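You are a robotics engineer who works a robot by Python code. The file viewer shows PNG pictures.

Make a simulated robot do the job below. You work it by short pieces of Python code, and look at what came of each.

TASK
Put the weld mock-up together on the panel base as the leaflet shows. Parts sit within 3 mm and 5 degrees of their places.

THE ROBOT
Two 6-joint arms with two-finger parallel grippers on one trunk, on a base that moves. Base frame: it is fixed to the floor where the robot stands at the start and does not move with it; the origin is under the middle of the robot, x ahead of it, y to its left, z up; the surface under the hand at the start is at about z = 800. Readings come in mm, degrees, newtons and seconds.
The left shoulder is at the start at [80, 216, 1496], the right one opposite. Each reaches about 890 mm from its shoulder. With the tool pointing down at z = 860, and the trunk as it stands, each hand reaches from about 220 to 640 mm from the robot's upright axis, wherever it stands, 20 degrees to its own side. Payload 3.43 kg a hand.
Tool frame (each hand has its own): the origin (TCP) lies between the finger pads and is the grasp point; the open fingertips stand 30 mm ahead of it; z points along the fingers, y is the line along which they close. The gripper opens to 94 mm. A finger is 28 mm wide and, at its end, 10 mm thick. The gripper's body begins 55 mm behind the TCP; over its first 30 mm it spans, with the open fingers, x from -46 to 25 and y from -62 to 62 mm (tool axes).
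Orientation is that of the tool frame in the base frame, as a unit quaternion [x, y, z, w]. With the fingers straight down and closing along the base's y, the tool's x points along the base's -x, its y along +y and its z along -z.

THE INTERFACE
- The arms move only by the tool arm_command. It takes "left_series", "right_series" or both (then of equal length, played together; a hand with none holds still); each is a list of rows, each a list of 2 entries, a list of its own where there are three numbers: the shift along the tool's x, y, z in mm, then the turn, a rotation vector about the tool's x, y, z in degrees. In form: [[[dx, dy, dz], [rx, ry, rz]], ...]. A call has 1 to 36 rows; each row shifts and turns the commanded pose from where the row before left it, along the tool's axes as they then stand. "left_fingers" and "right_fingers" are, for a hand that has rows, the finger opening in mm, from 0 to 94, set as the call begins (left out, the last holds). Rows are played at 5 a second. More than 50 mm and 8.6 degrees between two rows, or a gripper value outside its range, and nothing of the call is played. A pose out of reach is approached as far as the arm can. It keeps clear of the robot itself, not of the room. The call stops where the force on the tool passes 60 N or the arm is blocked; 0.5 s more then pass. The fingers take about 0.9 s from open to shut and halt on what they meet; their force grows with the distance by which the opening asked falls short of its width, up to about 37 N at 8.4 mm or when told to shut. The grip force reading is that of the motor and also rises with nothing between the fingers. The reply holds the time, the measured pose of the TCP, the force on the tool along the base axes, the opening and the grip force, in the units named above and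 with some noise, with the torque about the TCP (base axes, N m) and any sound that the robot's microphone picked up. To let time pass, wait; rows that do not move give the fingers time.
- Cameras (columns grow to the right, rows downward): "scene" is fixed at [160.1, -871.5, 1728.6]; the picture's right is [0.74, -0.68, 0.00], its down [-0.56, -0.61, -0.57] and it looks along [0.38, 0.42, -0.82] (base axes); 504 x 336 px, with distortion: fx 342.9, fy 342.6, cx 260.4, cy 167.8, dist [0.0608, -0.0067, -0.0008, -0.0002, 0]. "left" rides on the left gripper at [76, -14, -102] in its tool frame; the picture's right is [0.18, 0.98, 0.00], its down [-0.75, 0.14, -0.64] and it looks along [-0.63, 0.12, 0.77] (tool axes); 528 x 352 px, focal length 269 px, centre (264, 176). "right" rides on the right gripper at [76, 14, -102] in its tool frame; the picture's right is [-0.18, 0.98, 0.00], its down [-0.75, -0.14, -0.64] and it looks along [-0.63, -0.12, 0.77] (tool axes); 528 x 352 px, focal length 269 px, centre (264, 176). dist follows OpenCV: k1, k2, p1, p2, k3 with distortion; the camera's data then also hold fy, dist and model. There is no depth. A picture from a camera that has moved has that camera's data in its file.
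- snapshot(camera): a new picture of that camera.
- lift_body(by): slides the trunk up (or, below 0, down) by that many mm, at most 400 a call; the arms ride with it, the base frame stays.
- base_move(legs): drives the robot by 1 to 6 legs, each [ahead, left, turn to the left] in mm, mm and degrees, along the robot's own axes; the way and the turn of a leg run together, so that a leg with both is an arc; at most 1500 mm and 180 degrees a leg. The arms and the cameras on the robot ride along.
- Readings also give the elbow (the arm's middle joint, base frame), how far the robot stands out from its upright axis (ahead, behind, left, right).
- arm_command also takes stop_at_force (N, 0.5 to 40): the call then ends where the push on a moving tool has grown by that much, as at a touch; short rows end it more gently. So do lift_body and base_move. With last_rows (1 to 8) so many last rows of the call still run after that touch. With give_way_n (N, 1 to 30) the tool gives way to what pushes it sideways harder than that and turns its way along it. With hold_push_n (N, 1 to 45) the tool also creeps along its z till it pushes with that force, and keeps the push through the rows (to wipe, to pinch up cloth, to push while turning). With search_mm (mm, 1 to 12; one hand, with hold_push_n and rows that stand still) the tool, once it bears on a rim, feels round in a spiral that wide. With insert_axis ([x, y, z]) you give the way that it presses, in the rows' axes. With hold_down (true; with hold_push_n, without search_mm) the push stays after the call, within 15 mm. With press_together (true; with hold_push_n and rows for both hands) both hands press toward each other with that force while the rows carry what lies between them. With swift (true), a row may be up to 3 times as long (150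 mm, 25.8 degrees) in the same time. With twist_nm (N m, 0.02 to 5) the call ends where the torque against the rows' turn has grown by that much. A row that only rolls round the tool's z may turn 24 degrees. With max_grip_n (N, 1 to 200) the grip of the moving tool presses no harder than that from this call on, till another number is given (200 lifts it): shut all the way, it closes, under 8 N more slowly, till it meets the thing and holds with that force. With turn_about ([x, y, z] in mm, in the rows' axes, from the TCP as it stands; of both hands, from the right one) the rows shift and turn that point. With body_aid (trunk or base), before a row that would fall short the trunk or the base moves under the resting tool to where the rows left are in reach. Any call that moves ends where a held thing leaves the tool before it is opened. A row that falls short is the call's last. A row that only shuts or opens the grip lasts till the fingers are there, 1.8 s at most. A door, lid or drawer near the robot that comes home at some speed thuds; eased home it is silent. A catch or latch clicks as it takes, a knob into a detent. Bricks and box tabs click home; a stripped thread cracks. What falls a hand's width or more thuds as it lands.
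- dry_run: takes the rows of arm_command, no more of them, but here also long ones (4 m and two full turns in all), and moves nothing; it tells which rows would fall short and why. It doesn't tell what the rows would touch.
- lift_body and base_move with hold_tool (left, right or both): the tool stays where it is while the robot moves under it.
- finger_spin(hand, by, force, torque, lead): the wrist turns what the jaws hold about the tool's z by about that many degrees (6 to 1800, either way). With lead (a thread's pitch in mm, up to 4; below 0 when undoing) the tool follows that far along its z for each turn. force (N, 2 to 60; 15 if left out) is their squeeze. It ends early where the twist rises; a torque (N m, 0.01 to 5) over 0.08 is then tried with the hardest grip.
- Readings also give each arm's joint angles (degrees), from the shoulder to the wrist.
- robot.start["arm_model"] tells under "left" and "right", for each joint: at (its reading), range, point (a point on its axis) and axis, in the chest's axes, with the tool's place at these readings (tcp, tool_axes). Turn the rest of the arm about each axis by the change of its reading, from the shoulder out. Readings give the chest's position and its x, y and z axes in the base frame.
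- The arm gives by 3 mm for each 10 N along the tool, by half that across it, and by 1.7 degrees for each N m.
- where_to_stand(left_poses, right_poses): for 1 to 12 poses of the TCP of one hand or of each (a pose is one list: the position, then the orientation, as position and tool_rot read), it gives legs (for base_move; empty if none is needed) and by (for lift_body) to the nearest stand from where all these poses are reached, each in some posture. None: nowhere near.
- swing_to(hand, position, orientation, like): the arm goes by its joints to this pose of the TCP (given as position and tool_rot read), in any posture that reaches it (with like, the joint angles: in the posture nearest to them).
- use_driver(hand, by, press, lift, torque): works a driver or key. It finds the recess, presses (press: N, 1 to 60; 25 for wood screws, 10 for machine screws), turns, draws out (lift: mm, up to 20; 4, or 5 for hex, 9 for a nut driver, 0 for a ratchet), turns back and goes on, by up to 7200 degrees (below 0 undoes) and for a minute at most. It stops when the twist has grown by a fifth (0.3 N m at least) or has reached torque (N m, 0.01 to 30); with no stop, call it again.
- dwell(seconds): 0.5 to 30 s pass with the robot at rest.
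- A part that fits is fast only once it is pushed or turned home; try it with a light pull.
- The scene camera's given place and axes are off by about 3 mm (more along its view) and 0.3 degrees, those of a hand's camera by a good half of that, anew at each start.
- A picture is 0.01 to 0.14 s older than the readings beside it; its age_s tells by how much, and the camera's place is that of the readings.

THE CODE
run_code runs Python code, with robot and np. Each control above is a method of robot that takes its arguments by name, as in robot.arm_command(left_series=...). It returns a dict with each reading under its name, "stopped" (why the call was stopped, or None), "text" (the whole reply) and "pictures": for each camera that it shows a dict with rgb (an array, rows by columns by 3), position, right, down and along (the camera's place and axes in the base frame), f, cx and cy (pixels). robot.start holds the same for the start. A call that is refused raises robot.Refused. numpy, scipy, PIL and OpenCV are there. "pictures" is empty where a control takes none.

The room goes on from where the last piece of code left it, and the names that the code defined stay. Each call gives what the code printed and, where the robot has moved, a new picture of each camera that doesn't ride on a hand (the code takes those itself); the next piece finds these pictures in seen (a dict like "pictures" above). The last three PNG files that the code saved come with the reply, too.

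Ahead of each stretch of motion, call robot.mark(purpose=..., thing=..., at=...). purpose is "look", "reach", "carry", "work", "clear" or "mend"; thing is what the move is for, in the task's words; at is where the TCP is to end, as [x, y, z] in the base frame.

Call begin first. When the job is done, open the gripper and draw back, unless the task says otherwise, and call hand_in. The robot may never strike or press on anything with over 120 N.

Request:
begin()

```text
The code runs in /workdir/runs/start0.
time: 0.0
left_position: [531.9, -20.1, 1016.8]
left_tool_rot: [0.0, 1.0, 0.0, -0.001]
left_wrist_force: [-0.1, -0.7, 1.1]
left_torque: [0.0, 0.02, 0.01]
left_opening: 94.2
left_gripper_force: 0.0
left_joint angles: [-27.6, 25.9, 0.0, 77.5, 0.0, -103.3, 27.6]
left_elbow: [248.9, 125.4, 1185.6]
right_position: [370.5, -519.1, 1044.5]
right_tool_rot: [0.0, 1.0, 0.0, 0.0]
right_wrist_force: [0.1, 0.4, -0.3]
right_torque: [-0.01, 0.0, -0.01]
right_opening: 94.0
right_gripper_force: 0.0
right_joint angles: [46.2, 12.9, 0.0, 102.0, 0.0, -114.9, -46.2]
right_elbow: [160.3, -301.3, 1150.8]
trunk travel left (down, up): [-827.0, 13.0]
robot x, y, heading: [1.5, 1.8, -0.4]
stands out: [583.0, 332.0, 310.0, 581.0]
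chest position: [0.6, -0.6, 1495.4]
chest axes: [[1.0, 0.0, -0.0002], [0.0, 1.0, 0.0001], [0.0002, -0.0001, 1.0]]
at 0 s; pictures: scene
```

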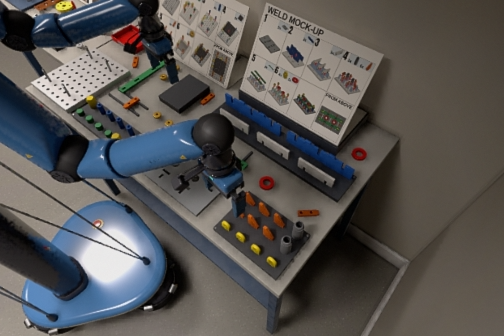

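```python
from PIL import Image
import cv2, json
print(robot.start.keys())
for k,v in robot.start.items():
    if k not in('pictures','text'): print(k,v)
def save(p,name,s=2):
    im=Image.fromarray(np.asarray(p['rgb']).astype(np.uint8))
    im=im.resize((im.width*s,im.height*s),Image.LANCZOS); im.save(name)
P={}
for c in ['scene','left','right']:
    r=robot.snapshot(camera=c)
    p=r['pictures'][c]; P[c]=p
    print({k:v for k,v in p.items() if k!='rgb'})
    save(p,c+'.png',3)
```

```text
dict_keys(['stopped', 'text', 'time', 'left_position', 'left_tool_rot', 'left_wrist_force', 'left_torque', 'left_opening', 'left_gripper_force', 'left_joint angles', 'left_elbow', 'right_position', 'right_tool_rot', 'right_wrist_force', 'right_torque', 'right_opening', 'right_gripper_force', 'right_joint angles', 'right_elbow', 'trunk travel left (down, up)', 'robot x, y, heading', 'stands out', 'chest position', 'chest axes', 'pictures', 'arm_model'])
stopped None
time 0.0
left_position [531.9, -20.1, 1016.8]
left_tool_rot [0.0, 1.0, 0.0, -0.001]
left_wrist_force [-0.1, -0.7, 1.1]
left_torque [0.0, 0.02, 0.01]
left_opening 94.2
left_gripper_force 0.0
left_joint angles [-27.6, 25.9, 0.0, 77.5, 0.0, -103.3, 27.6]
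left_elbow [248.9, 125.4, 1185.6]
right_position [370.5, -519.1, 1044.5]
right_tool_rot [0.0, 1.0, 0.0, 0.0]
right_wrist_force [0.1, 0.4, -0.3]
right_torque [-0.01, 0.0, -0.01]
right_opening 94.0
right_gripper_force 0.0
right_joint angles [46.2, 12.9, 0.0, 102.0, 0.0, -114.9, -46.2]
right_elbow [160.3, -301.3, 1150.8]
trunk travel left (down, up) [-827.0, 13.0]
robot x, y, heading [1.5, 1.8, -0.4]
stands out [583.0, 332.0, 310.0, 581.0]
chest position [0.6, -0.6, 1495.4]
chest axes [[1.0, 0.0, -0.0002], [0.0, 1.0, 0.0001], [0.0002, -0.0001, 1.0]]
arm_model {'left': {'at': [-27.58, 25.89, 0.0, 77.45, 0.0, -103.34, 27.58], 'range': [[-107.0, 107.0], [-66.0, 124.0], [0.0, 0.0], [2.0, 147.0], [-164.0, 164.0], [-115.0, 115.0], [-172.0, 172.0]], 'point': [[79.7, 215.8, 102.1], [79.7, 215.8, 0.2], [121.8, 193.8, -97.6], [249.5, 127.1, -309.7], [344.7, 77.3, -322.2], [531.0, -20.0, -272.3], [531.0, -20.0, -342.3]], 'axis': [[-0.0002, 0.0001, 1.0], [-0.4631, -0.8863, 0.0], [0.0, 0.0, 0.0], [-0.4631, -0.8863, 0.0], [-0.8624, 0.4505, -0.2309], [-0.463, -0.8863, 0.0], [-0.0003, 0.0001, 1.0]], 'slides': [False, False, False, False, False, False, False], 'tcp': [531.0, -20.0, -477.3], 'tool_axes': [[-1.0, 0.0, -0.0003], [0.0, 1.0, -0.0001], [0.0003, -0.0001, -1.0]]}, 'right': {'at': [46.19, 12.89, 0.0, 102.03, 0.0, -114.92, -46.19], 'range': [[-107.0, 107.0], [-66.0, 124.0], [0.0, 0.0], [2.0, 147.0], [-164.0, 164.0], [-115.0, 115.0], [-172.0, 172.0]], 'point': [[79.7, -215.4, 102.1], [79.7, -215.5, 0.3], [96.5, -233.0, -105.7], [160.7, -299.9, -344.8], [235.3, -377.6, -335.5], [370.9, -518.9, -244.5], [370.9, -518.9, -314.5]], 'axis': [[0.0002, -0.0001, -1.0], [-0.7216, -0.6923, -0.0001], [0.0, 0.0, 0.0], [-0.7216, -0.6923, -0.0001], [0.6278, -0.6544, 0.4216], [-0.7216, -0.6923, 0.0],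 [0.0002, -0.0002, -1.0]], 'slides': [False, False, False, False, False, False, False], 'tcp': [370.9, -519.0, -449.5], 'tool_axes': [[-1.0, 0.0, -0.0002], [0.0, 1.0, -0.0002], [0.0002, -0.0002, -1.0]]}}
{'position': array([ 160.1, -871.5, 1728.6]), 'right': array([ 0.7367, -0.6763,  0.    ]), 'down': array([-0.5568, -0.6065, -0.5675]), 'along': array([ 0.3838,  0.4181, -0.8234]), 'f': 342.9, 'cx': 260.4, 'cy': 167.8, 'fy': 342.6, 'dist': array([ 0.0608, -0.0067, -0.0008, -0.0002,  0.    ]), 'model': 'radial', 'age_s': 0.095}
{'position': array([ 453.7,  -34.9, 1119.3]), 'right': array([-1.836e-01,  9.830e-01, -4.000e-04]), 'down': array([0.7538, 0.1412, 0.6417]), 'along': array([ 0.6309,  0.1175, -0.7669]), 'f': 268.8, 'cx': 264.0, 'cy': 176.0, 'age_s': 0.068}
{'position': array([ 295.5, -505.5, 1149.4]), 'right': array([ 1.851e-01,  9.827e-01, -6.000e-04]), 'down': array([ 0.7532, -0.1415,  0.6423]), 'along': array([ 0.6312, -0.1194, -0.7664]), 'f': 268.8, 'cx': 264.0, 'cy': 176.0, 'age_s': 0.095}
at 0 s; pictures: scene.png, left.png, right.png
```

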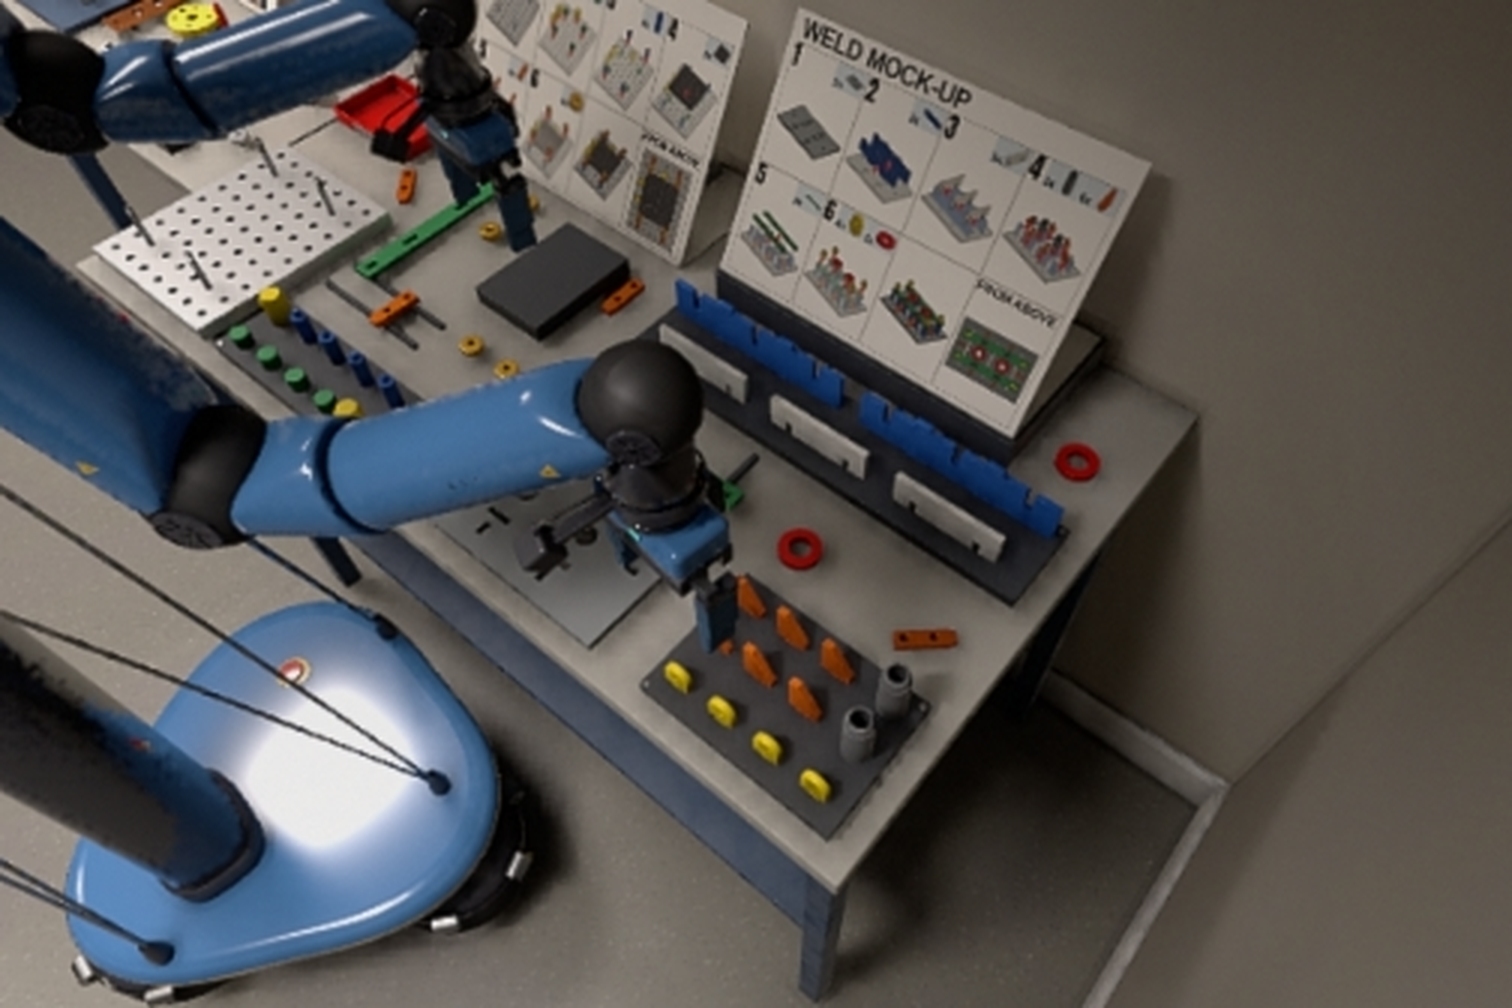

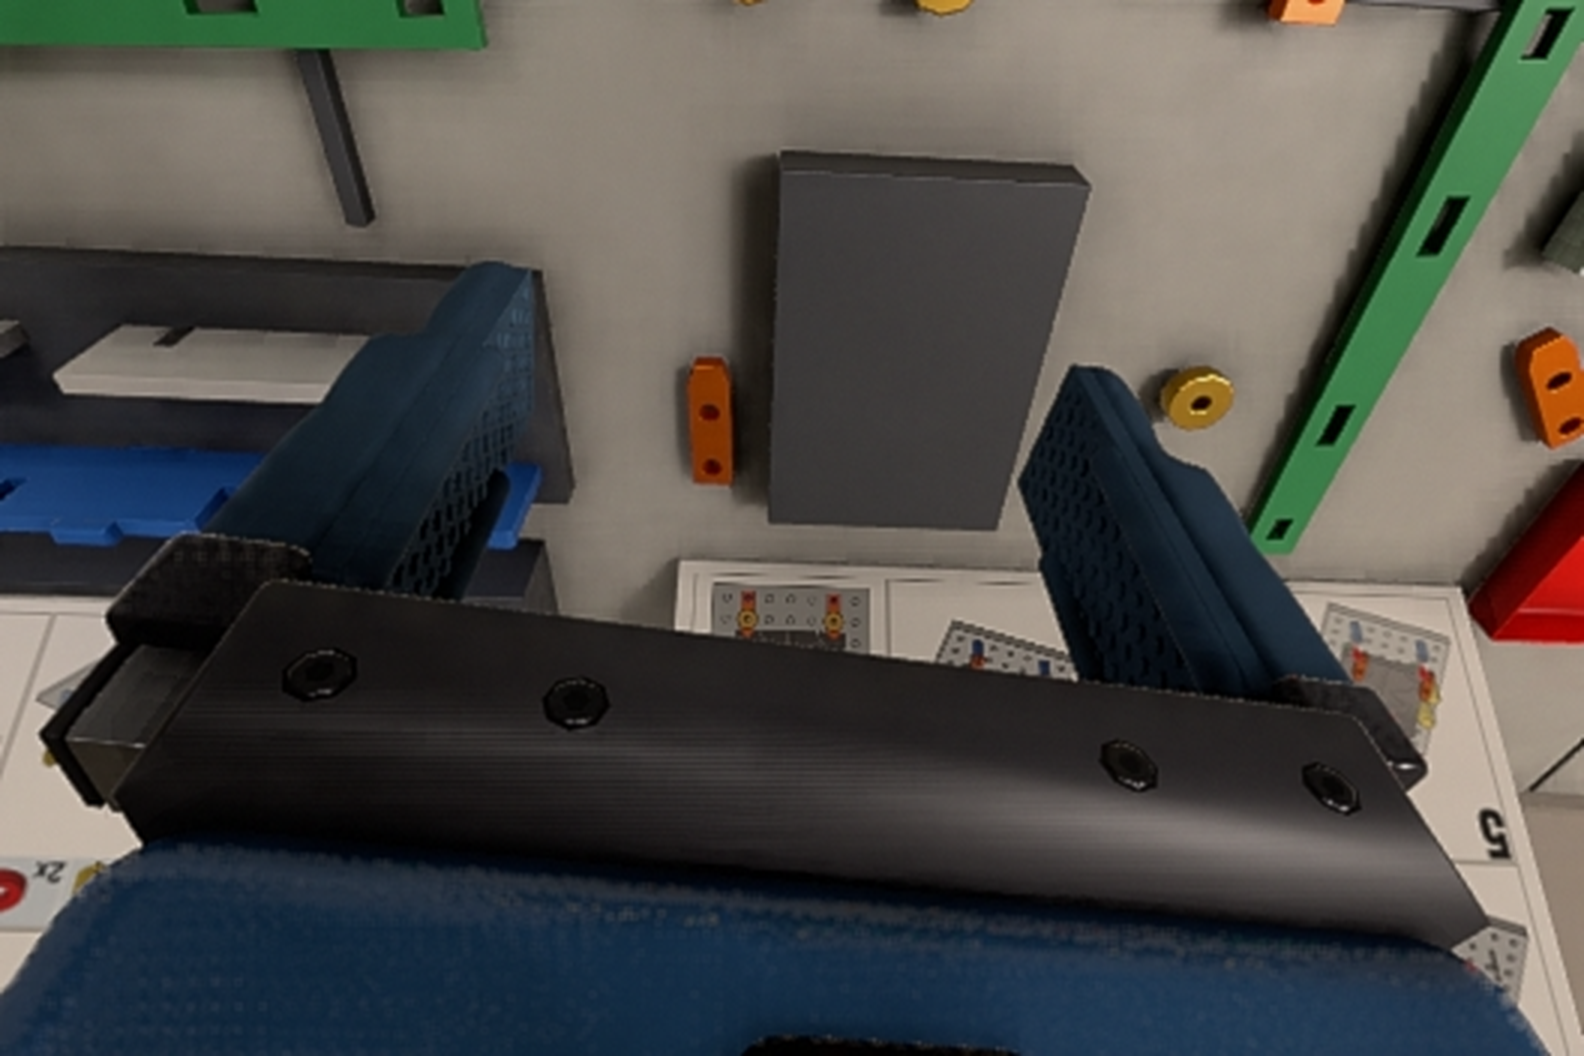

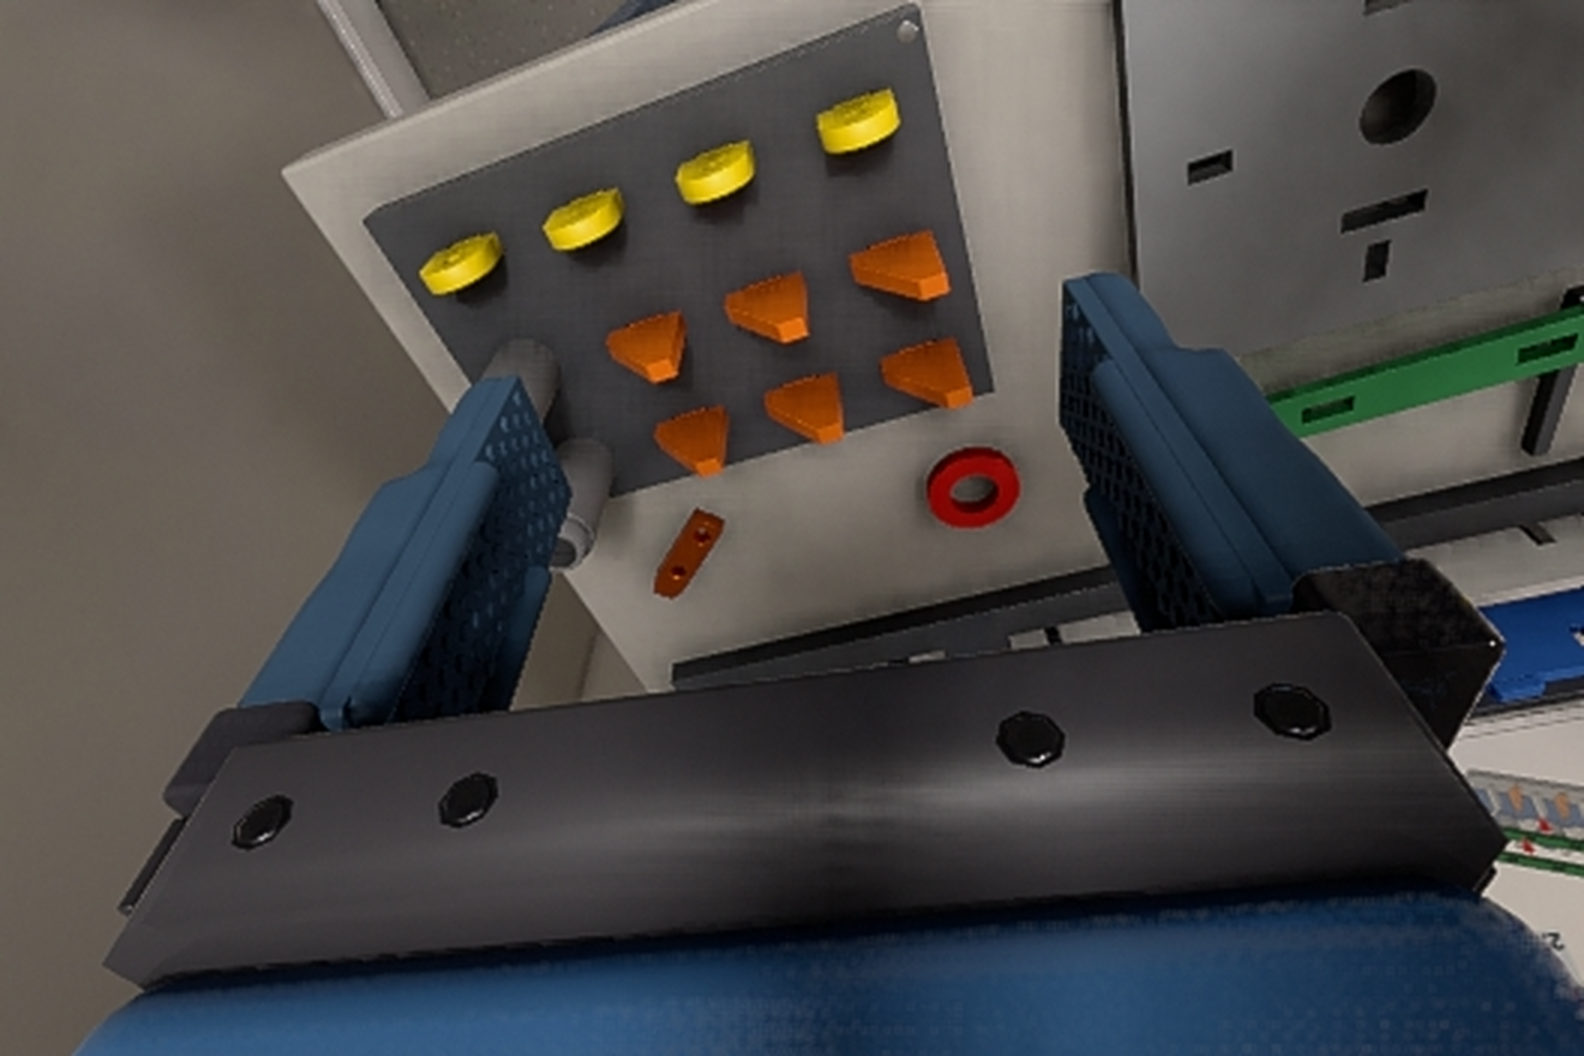

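```python
def avg(c,n=6):
    L=[robot.snapshot(camera=c)['pictures'][c] for i in range(n)]
    p=dict(L[-1]); p['rgb']=np.mean([l['rgb'].astype(float) for l in L],0)
    for k in ['position','right','down','along']: p[k]=np.mean([l[k] for l in L],0)
    return p
def crop(p,box,name,s=6,gamma=1.0):
    a=np.asarray(p['rgb']).astype(np.float32)
    x0,y0,x1,y1=box
    a=a[y0:y1,x0:x1]
    a=cv2.resize(a,None,fx=s,fy=s,interpolation=cv2.INTER_CUBIC)
    a=255*(np.clip(a,0,255)/255)**gamma
    Image.fromarray(a.astype(np.uint8)).save(name)
S0=avg('scene',8)
crop(S0,(230,0,390,155),'a.png',8,0.8)
crop(S0,(130,80,400,290),'b.png',5,0.8)
print(robot.snapshot(camera='scene')['text'])
```

```text
taken
at 0 s; pictures: a.png, b.png
```

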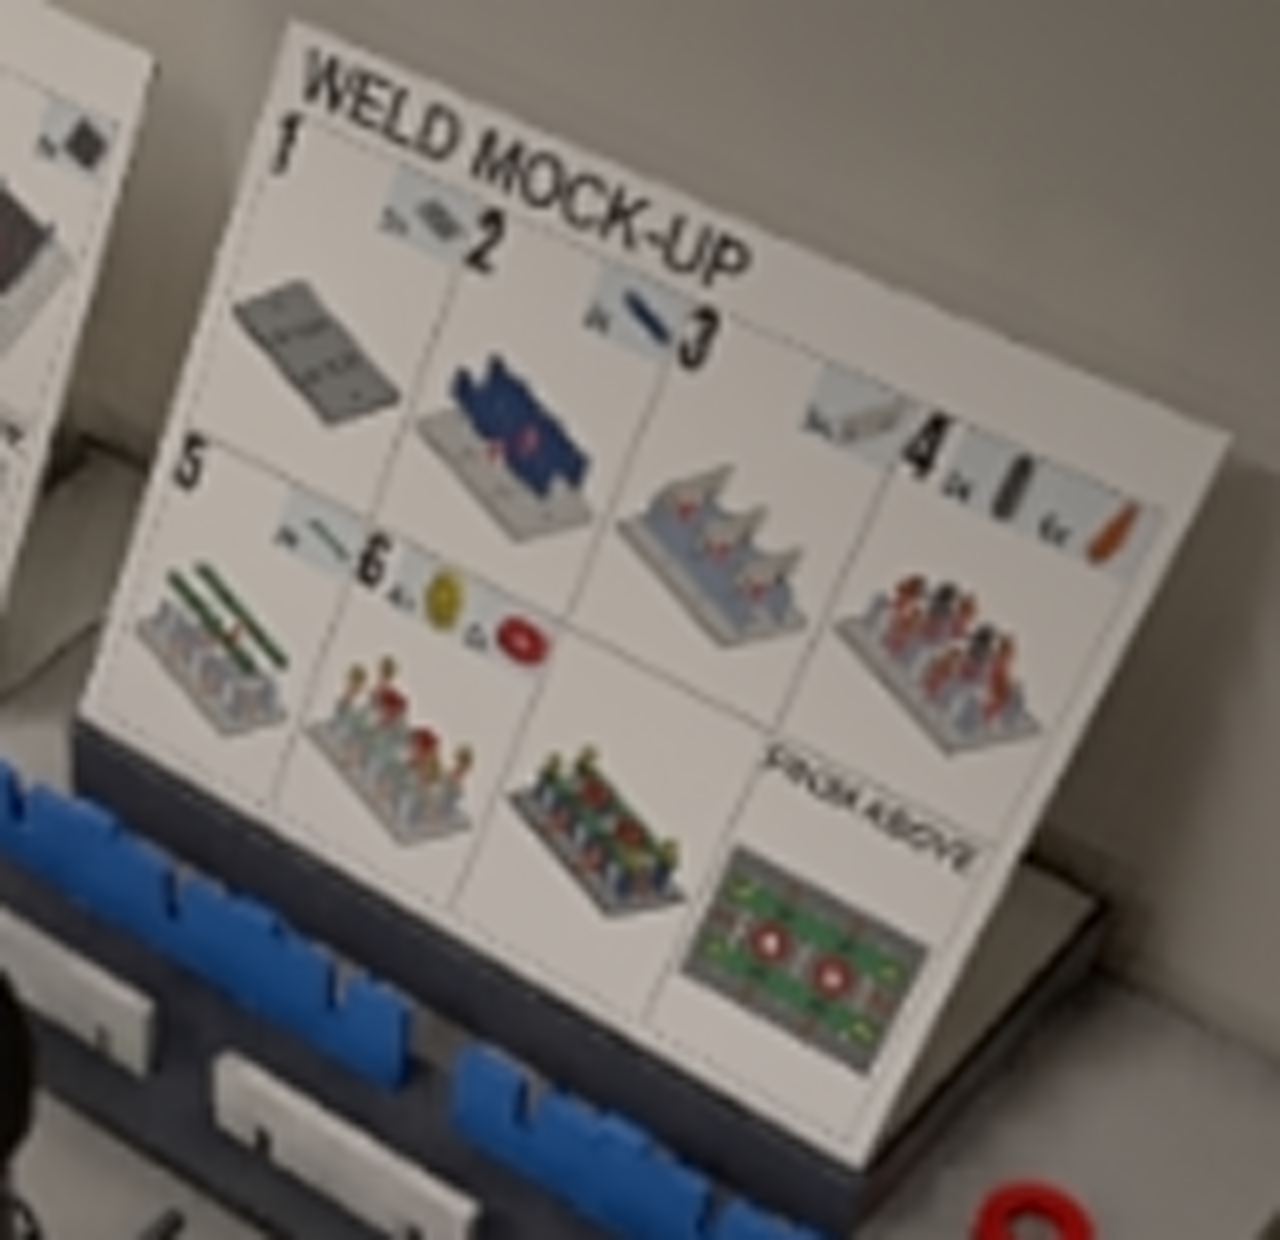

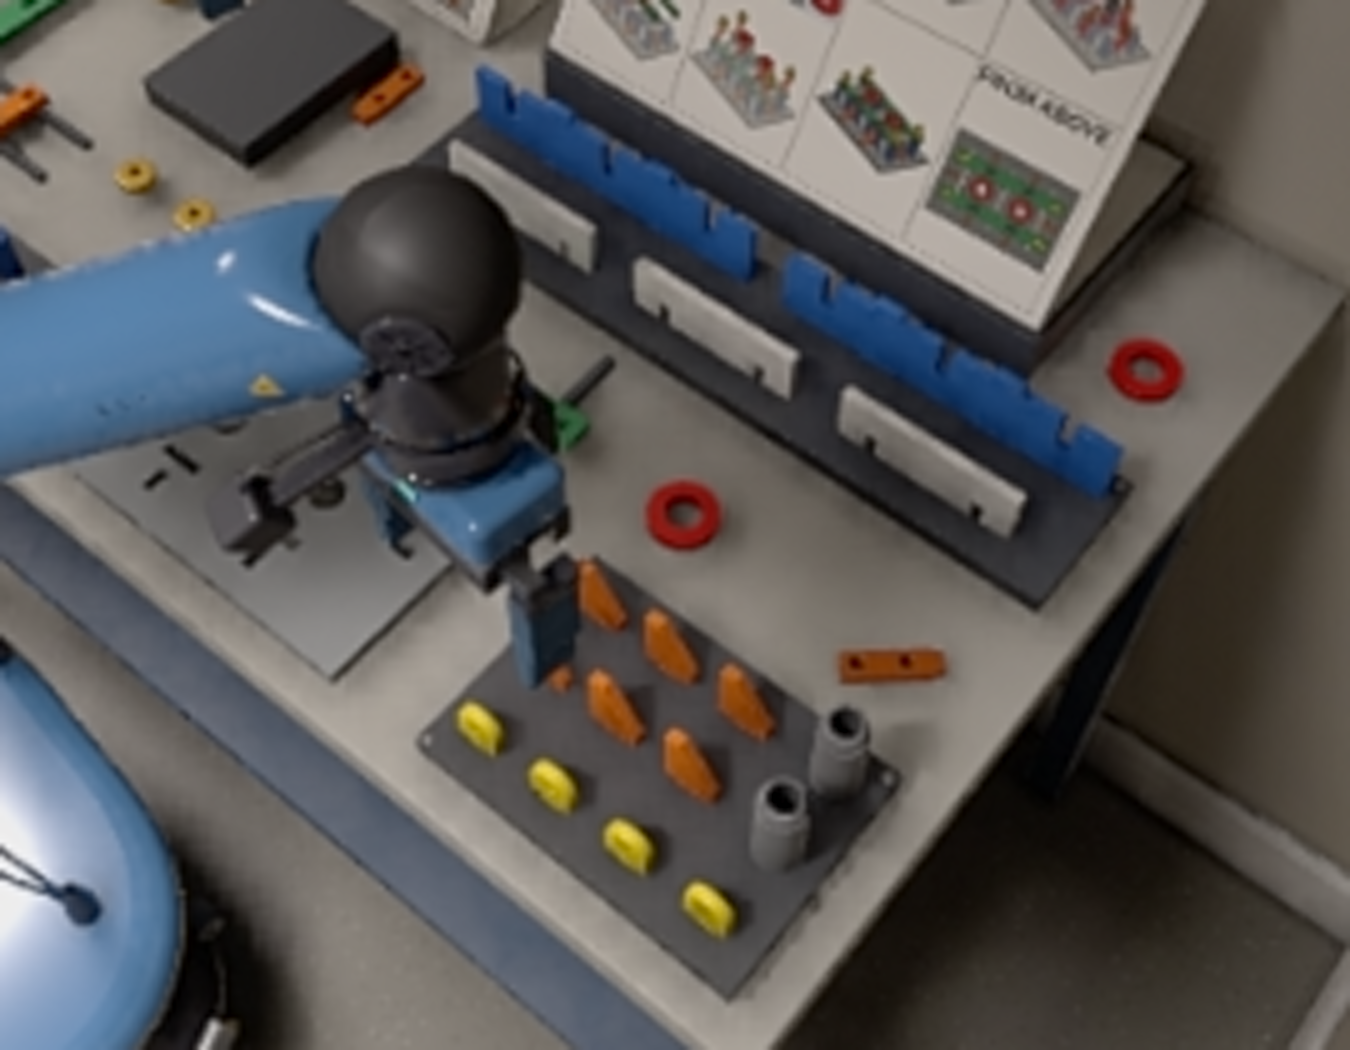

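```python
from scipy.spatial.transform import Rotation as Rot
def camR(p):
    R=np.array([p['right'],p['down'],p['along']],float).T
    u,s,vt=np.linalg.svd(R); return u@vt
def Kof(p): return np.array([[p['f'],0,p['cx']],[0,p.get('fy',p['f']),p['cy']],[0,0,1.]])
def ray(p,u,v):
    if 'dist' in p:
        xy=cv2.undistortPoints(np.array([[[u,v]]],float),Kof(p),np.array(p['dist'],float))[0,0]
    else: xy=[(u-p['cx'])/p['f'],(v-p['cy'])/p['f']]
    d=camR(p)@np.array([xy[0],xy[1],1.]); return d/np.linalg.norm(d)
def onz(p,u,v,z):
    d=ray(p,u,v); o=np.array(p['position']); return o+d*(z-o[2])/d[2]
def onplane(p,u,v,pt,n):
    d=ray(p,u,v); o=np.array(p['position']); n=np.array(n,float); return o+d*np.dot(np.array(pt)-o,n)/np.dot(d,n)
def proj(p,X):
    X=np.asarray(X,float); c=(X-np.array(p['position']))@camR(p)
    zz=np.where(c[...,2]>1,c[...,2],np.nan)
    x=c[...,0]/zz;y=c[...,1]/zz
    if 'dist' in p:
        k1,k2,p1,p2,k3=p['dist']; r2=x*x+y*y; f=1+k1*r2+k2*r2**2+k3*r2**3
        x,y=x*f+2*p1*x*y+p2*(r2+2*x*x), y*f+p1*(r2+2*y*y)+2*p2*x*y
    return np.stack([x*p['f']+p['cx'],y*p.get('fy',p['f'])+p['cy']],-1)
def tri(obs):
    A=np.zeros((3,3));b=np.zeros(3)
    for p,u,v in obs:
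        d=ray(p,u,v);M=np.eye(3)-np.outer(d,d);A+=M;b+=M@np.array(p['position'])
    X=np.linalg.solve(A,b)
    return X,[np.round(proj(p,X)-[u,v],1) for p,u,v in obs]
from PIL import ImageDraw
# pixel convention: continuous coordinates, pixel i spans [i,i+1] (centre (264,176) for 528x352)
def sample(p,X,gamma=0.8):
    uv=np.nan_to_num(proj(p,X),nan=-100).astype(np.float32)-0.5
    a=cv2.remap(np.asarray(p['rgb']).astype(np.float32),uv[...,0],uv[...,1],cv2.INTER_CUBIC)
    return (255*(np.clip(a,0,255)/255)**gamma).astype(np.uint8)
def ortho(p,z,xr,yr,name,s=2,grid=50,gamma=0.8,marks=()):
    # up = +x, left = +y
    xs=xr[1]-(np.arange(int((xr[1]-xr[0])*s))+.5)/s; ys=yr[1]-(np.arange(int((yr[1]-yr[0])*s))+.5)/s
    X,Y=np.meshgrid(xs,ys,indexing='ij')
    im=Image.fromarray(sample(p,np.stack([X,Y,np.full_like(X,z)],-1),gamma)); d=ImageDraw.Draw(im,'RGBA')
    if grid:
        for x in np.arange(np.ceil(xr[0]/grid)*grid,xr[1],grid):
            r=(xr[1]-x)*s; d.line([(0,r),(im.width,r)],fill=(0,255,255,70)); d.text((2,r-11),'%d'%x,fill=(0,255,255,255))
        for y in np.arange(np.ceil(yr[0]/grid)*grid,yr[1],grid):
            c=(yr[1]-y)*s; d.line([(c,0),(c,im.height)],fill=(0,255,255,70)); d.text((c+2,2),'%d'%y,fill=(0,255,255,255))
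    for m in marks:
        pts=[((yr[1]-q[1])*s,(xr[1]-q[0])*s) for q in m]; d.line(pts,fill=(255,0,255,255))
    if name: im.save(name)
    return im
L0=avg('left',4); R0=avg('right',4)
ortho(S0,800,(200,900),(-800,250),'a.png',1.4)
ortho(R0,800,(200,700),(-750,-150),'b.png',2.2)
ortho(L0,800,(400,800),(-400,300),'c.png',2)
```

```text
at 0 s; pictures: a.png, b.png, c.png
```

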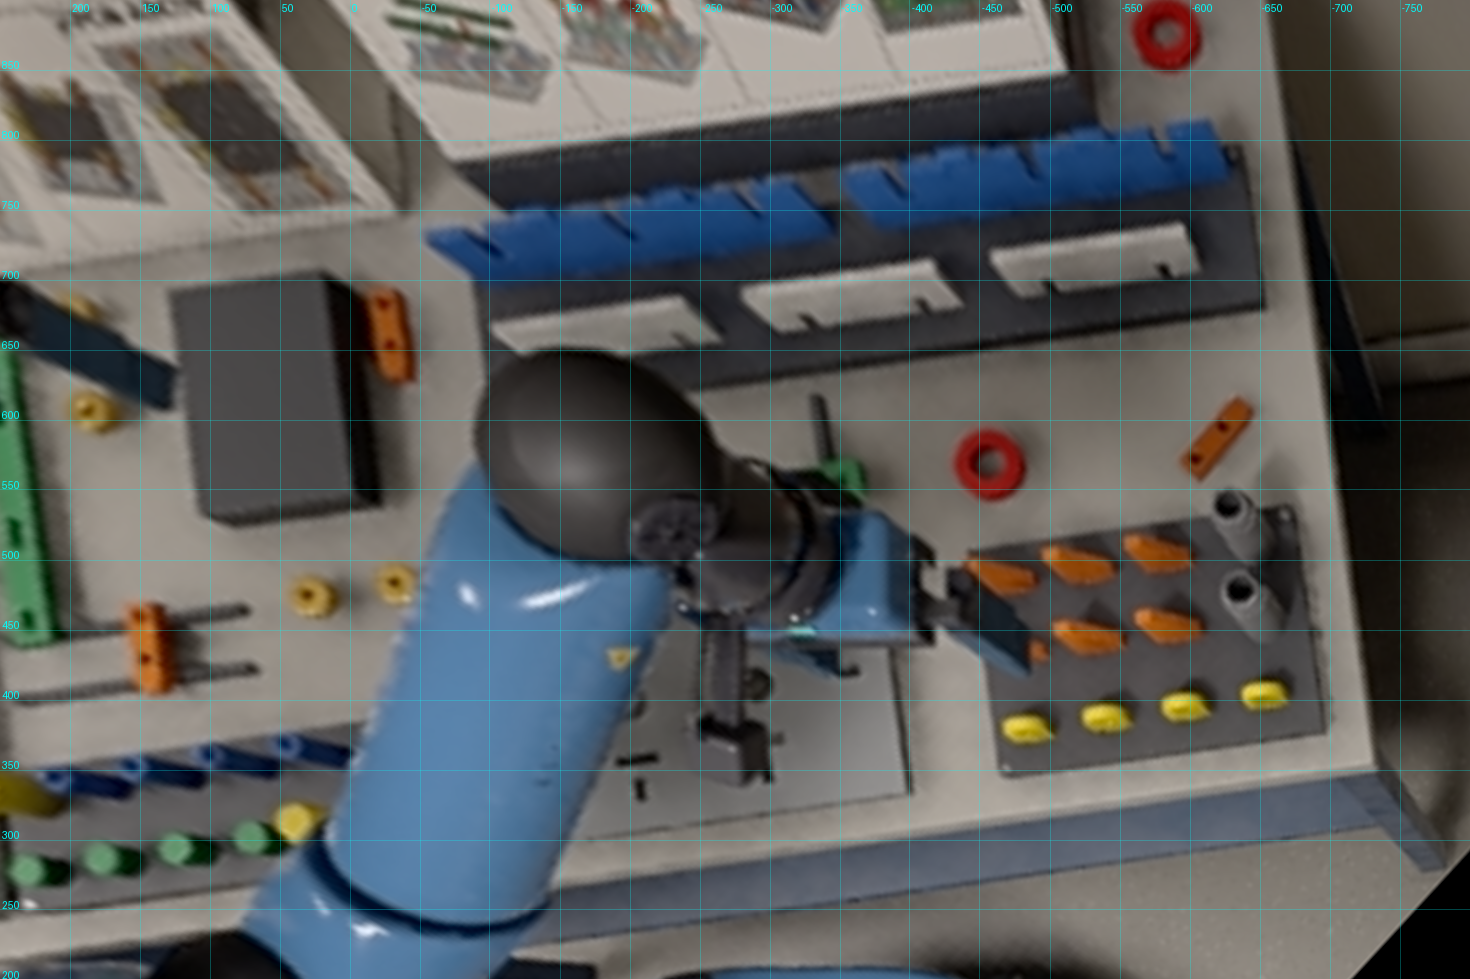

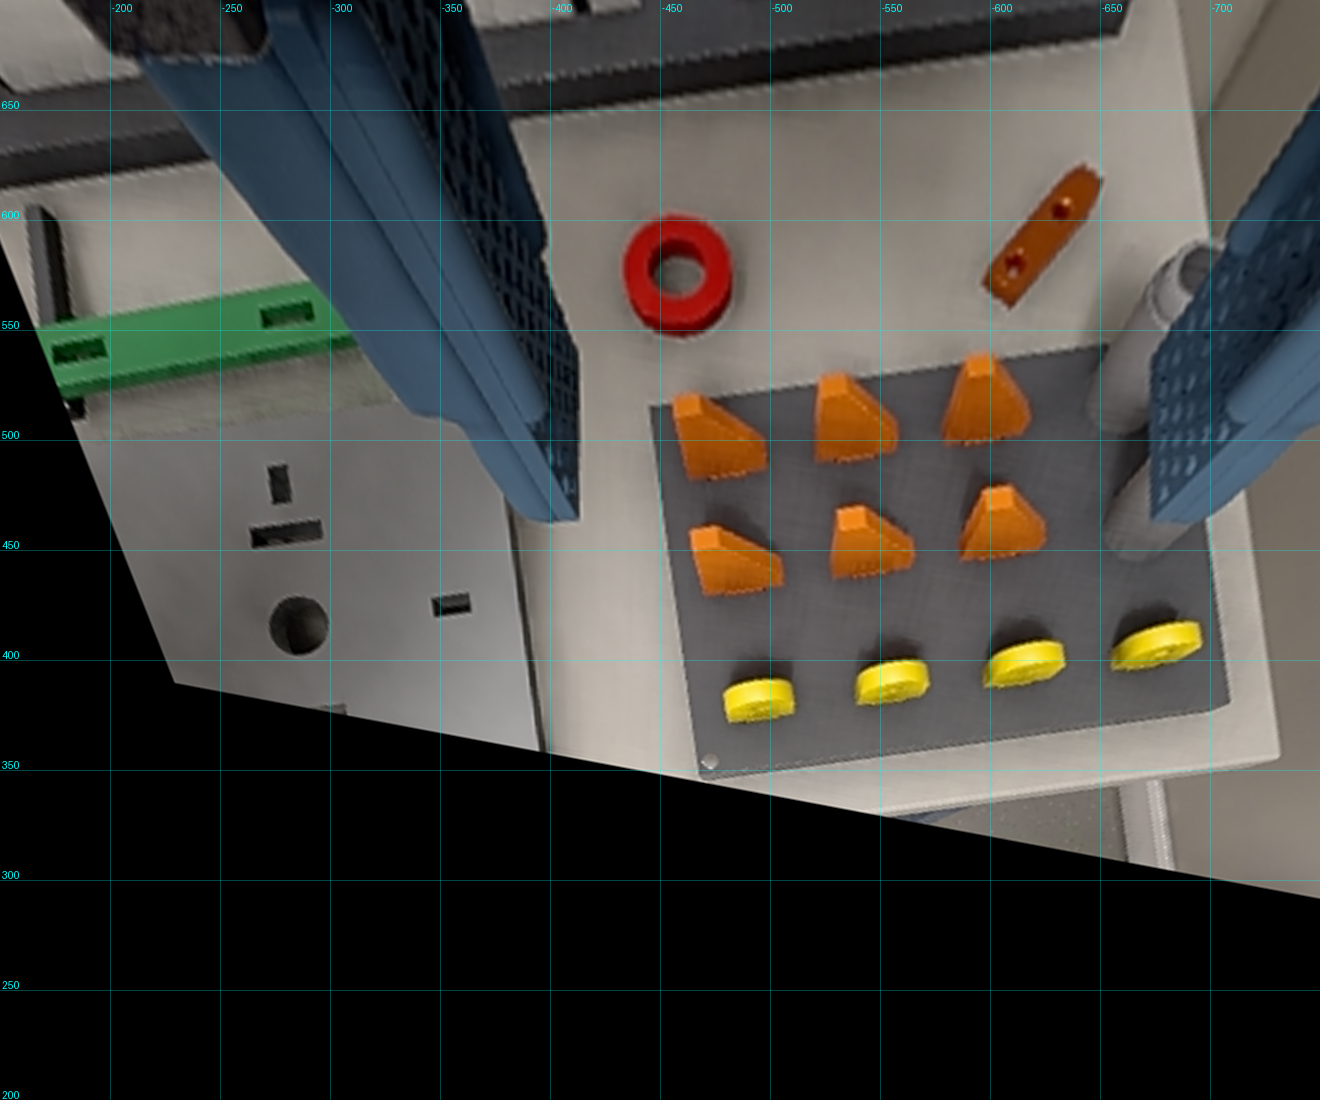

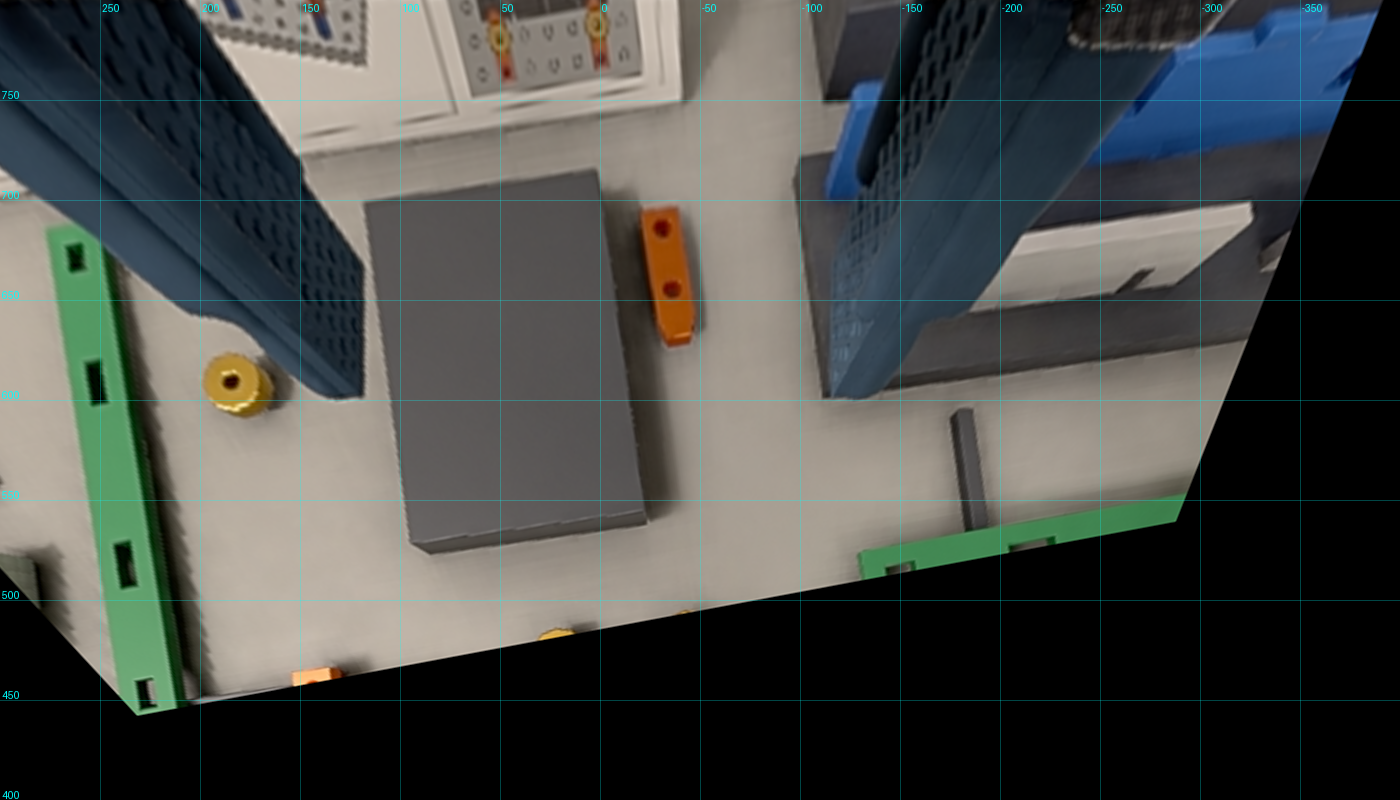

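```python
np.set_printoptions(precision=1,suppress=True,linewidth=160)
for n,(u,v,z) in dict(legR=(272,333,0),legL=(117,194,0),wall=(409,262,0),wall2=(347,226,0),wall3=(364,335,0),tabFR=(279,296,800),tabBR=(399,137,800),strutA=(129,209,250),strutB=(146,261,250),strutC=(52,317,250),basefront=(166,270,200),basefront2=(140,215,200),basefront3=(108,201,200),wheel=(173,288,60),boxR=(336,155,800),boxL=(239,99,800),boxBR=(368,118,800)).items():
    print(n,onz(S0,u,v,z))
from scipy.optimize import least_squares
cor=np.array([[266.3,2.3],[384.2,54.2],[338,146],[239.8,89.5]])
def leaf(q,z0):
    x,y,yaw,tilt,w,h=q
    a=np.array([np.sin(yaw),-np.cos(yaw),0]); f=np.array([np.cos(yaw),np.sin(yaw),0]); up=f*np.sin(tilt)+np.array([0,0,1])*np.cos(tilt)
    o=np.array([x,y,z0]); return np.array([o+up*h,o+up*h+a*w,o+a*w,o])
for z0 in (830,850,870):
    s=least_squares(lambda q:(proj(S0,leaf(q,z0))-cor).ravel(),[750,-110,.1,.3,420,300]); print(z0,s.x[:2],np.degrees(s.x[2:4]),s.x[4:],s.cost); print(leaf(s.x,z0))
crop(S0,(0,130,300,336),'a.png',4,0.55)
crop(S0,(0,0,240,150),'b.png',6,0.8)
```

```text
legR [ 386.5 -703.1    0. ]
legL [233.4 429.2   0. ]
wall [1128.5 -934.     0. ]
wall2 [1052.8 -597.7    0. ]
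wall3 [ 689.2 -987.8    0. ]
tabFR [ 354.6 -731.1  800. ]
tabBR [1034.9 -629.6  800. ]
strutA [222.7 128.2 250. ]
strutB [ 145.9 -147.6  250. ]
strutC [-238.4  -92.5  250. ]
basefront [ 188.2 -218.9  200. ]
basefront2 [246.9  96.6 200. ]
basefront3 [172.1 272.4 200. ]
wheel [ 167.6 -253.5   60. ]
boxR [ 815.8 -533.5  800. ]
boxL [ 748.1 -110.6  800. ]
boxBR [1028.7 -502.3  800. ]
830 [763.7 -99.9] [ 8.7 29.9] [428.5 307.9] 0.0977568793609814
[[ 915.6  -76.8 1096.8]
 [ 980.1 -500.4 1096.8]
 [ 828.2 -523.5  830. ]
 [ 763.7  -99.9  830. ]]
850 [ 750.2 -117.1] [ 8.7 29.9] [418.9 301. ] 0.09775687936096886
[[ 898.7  -94.5 1110.8]
 [ 961.9 -508.6 1110.8]
 [ 813.3 -531.3  850. ]
 [ 750.2 -117.1  850. ]]
870 [ 736.8 -134.3] [ 8.7 29.9] [409.4 294.2] 0.09775687936097954
[[ 881.9 -112.2 1124.9]
 [ 943.6 -516.9 1124.9]
 [ 798.5 -539.   870. ]
 [ 736.8 -134.3  870. ]]
at 0 s; pictures: a.png, b.png
```

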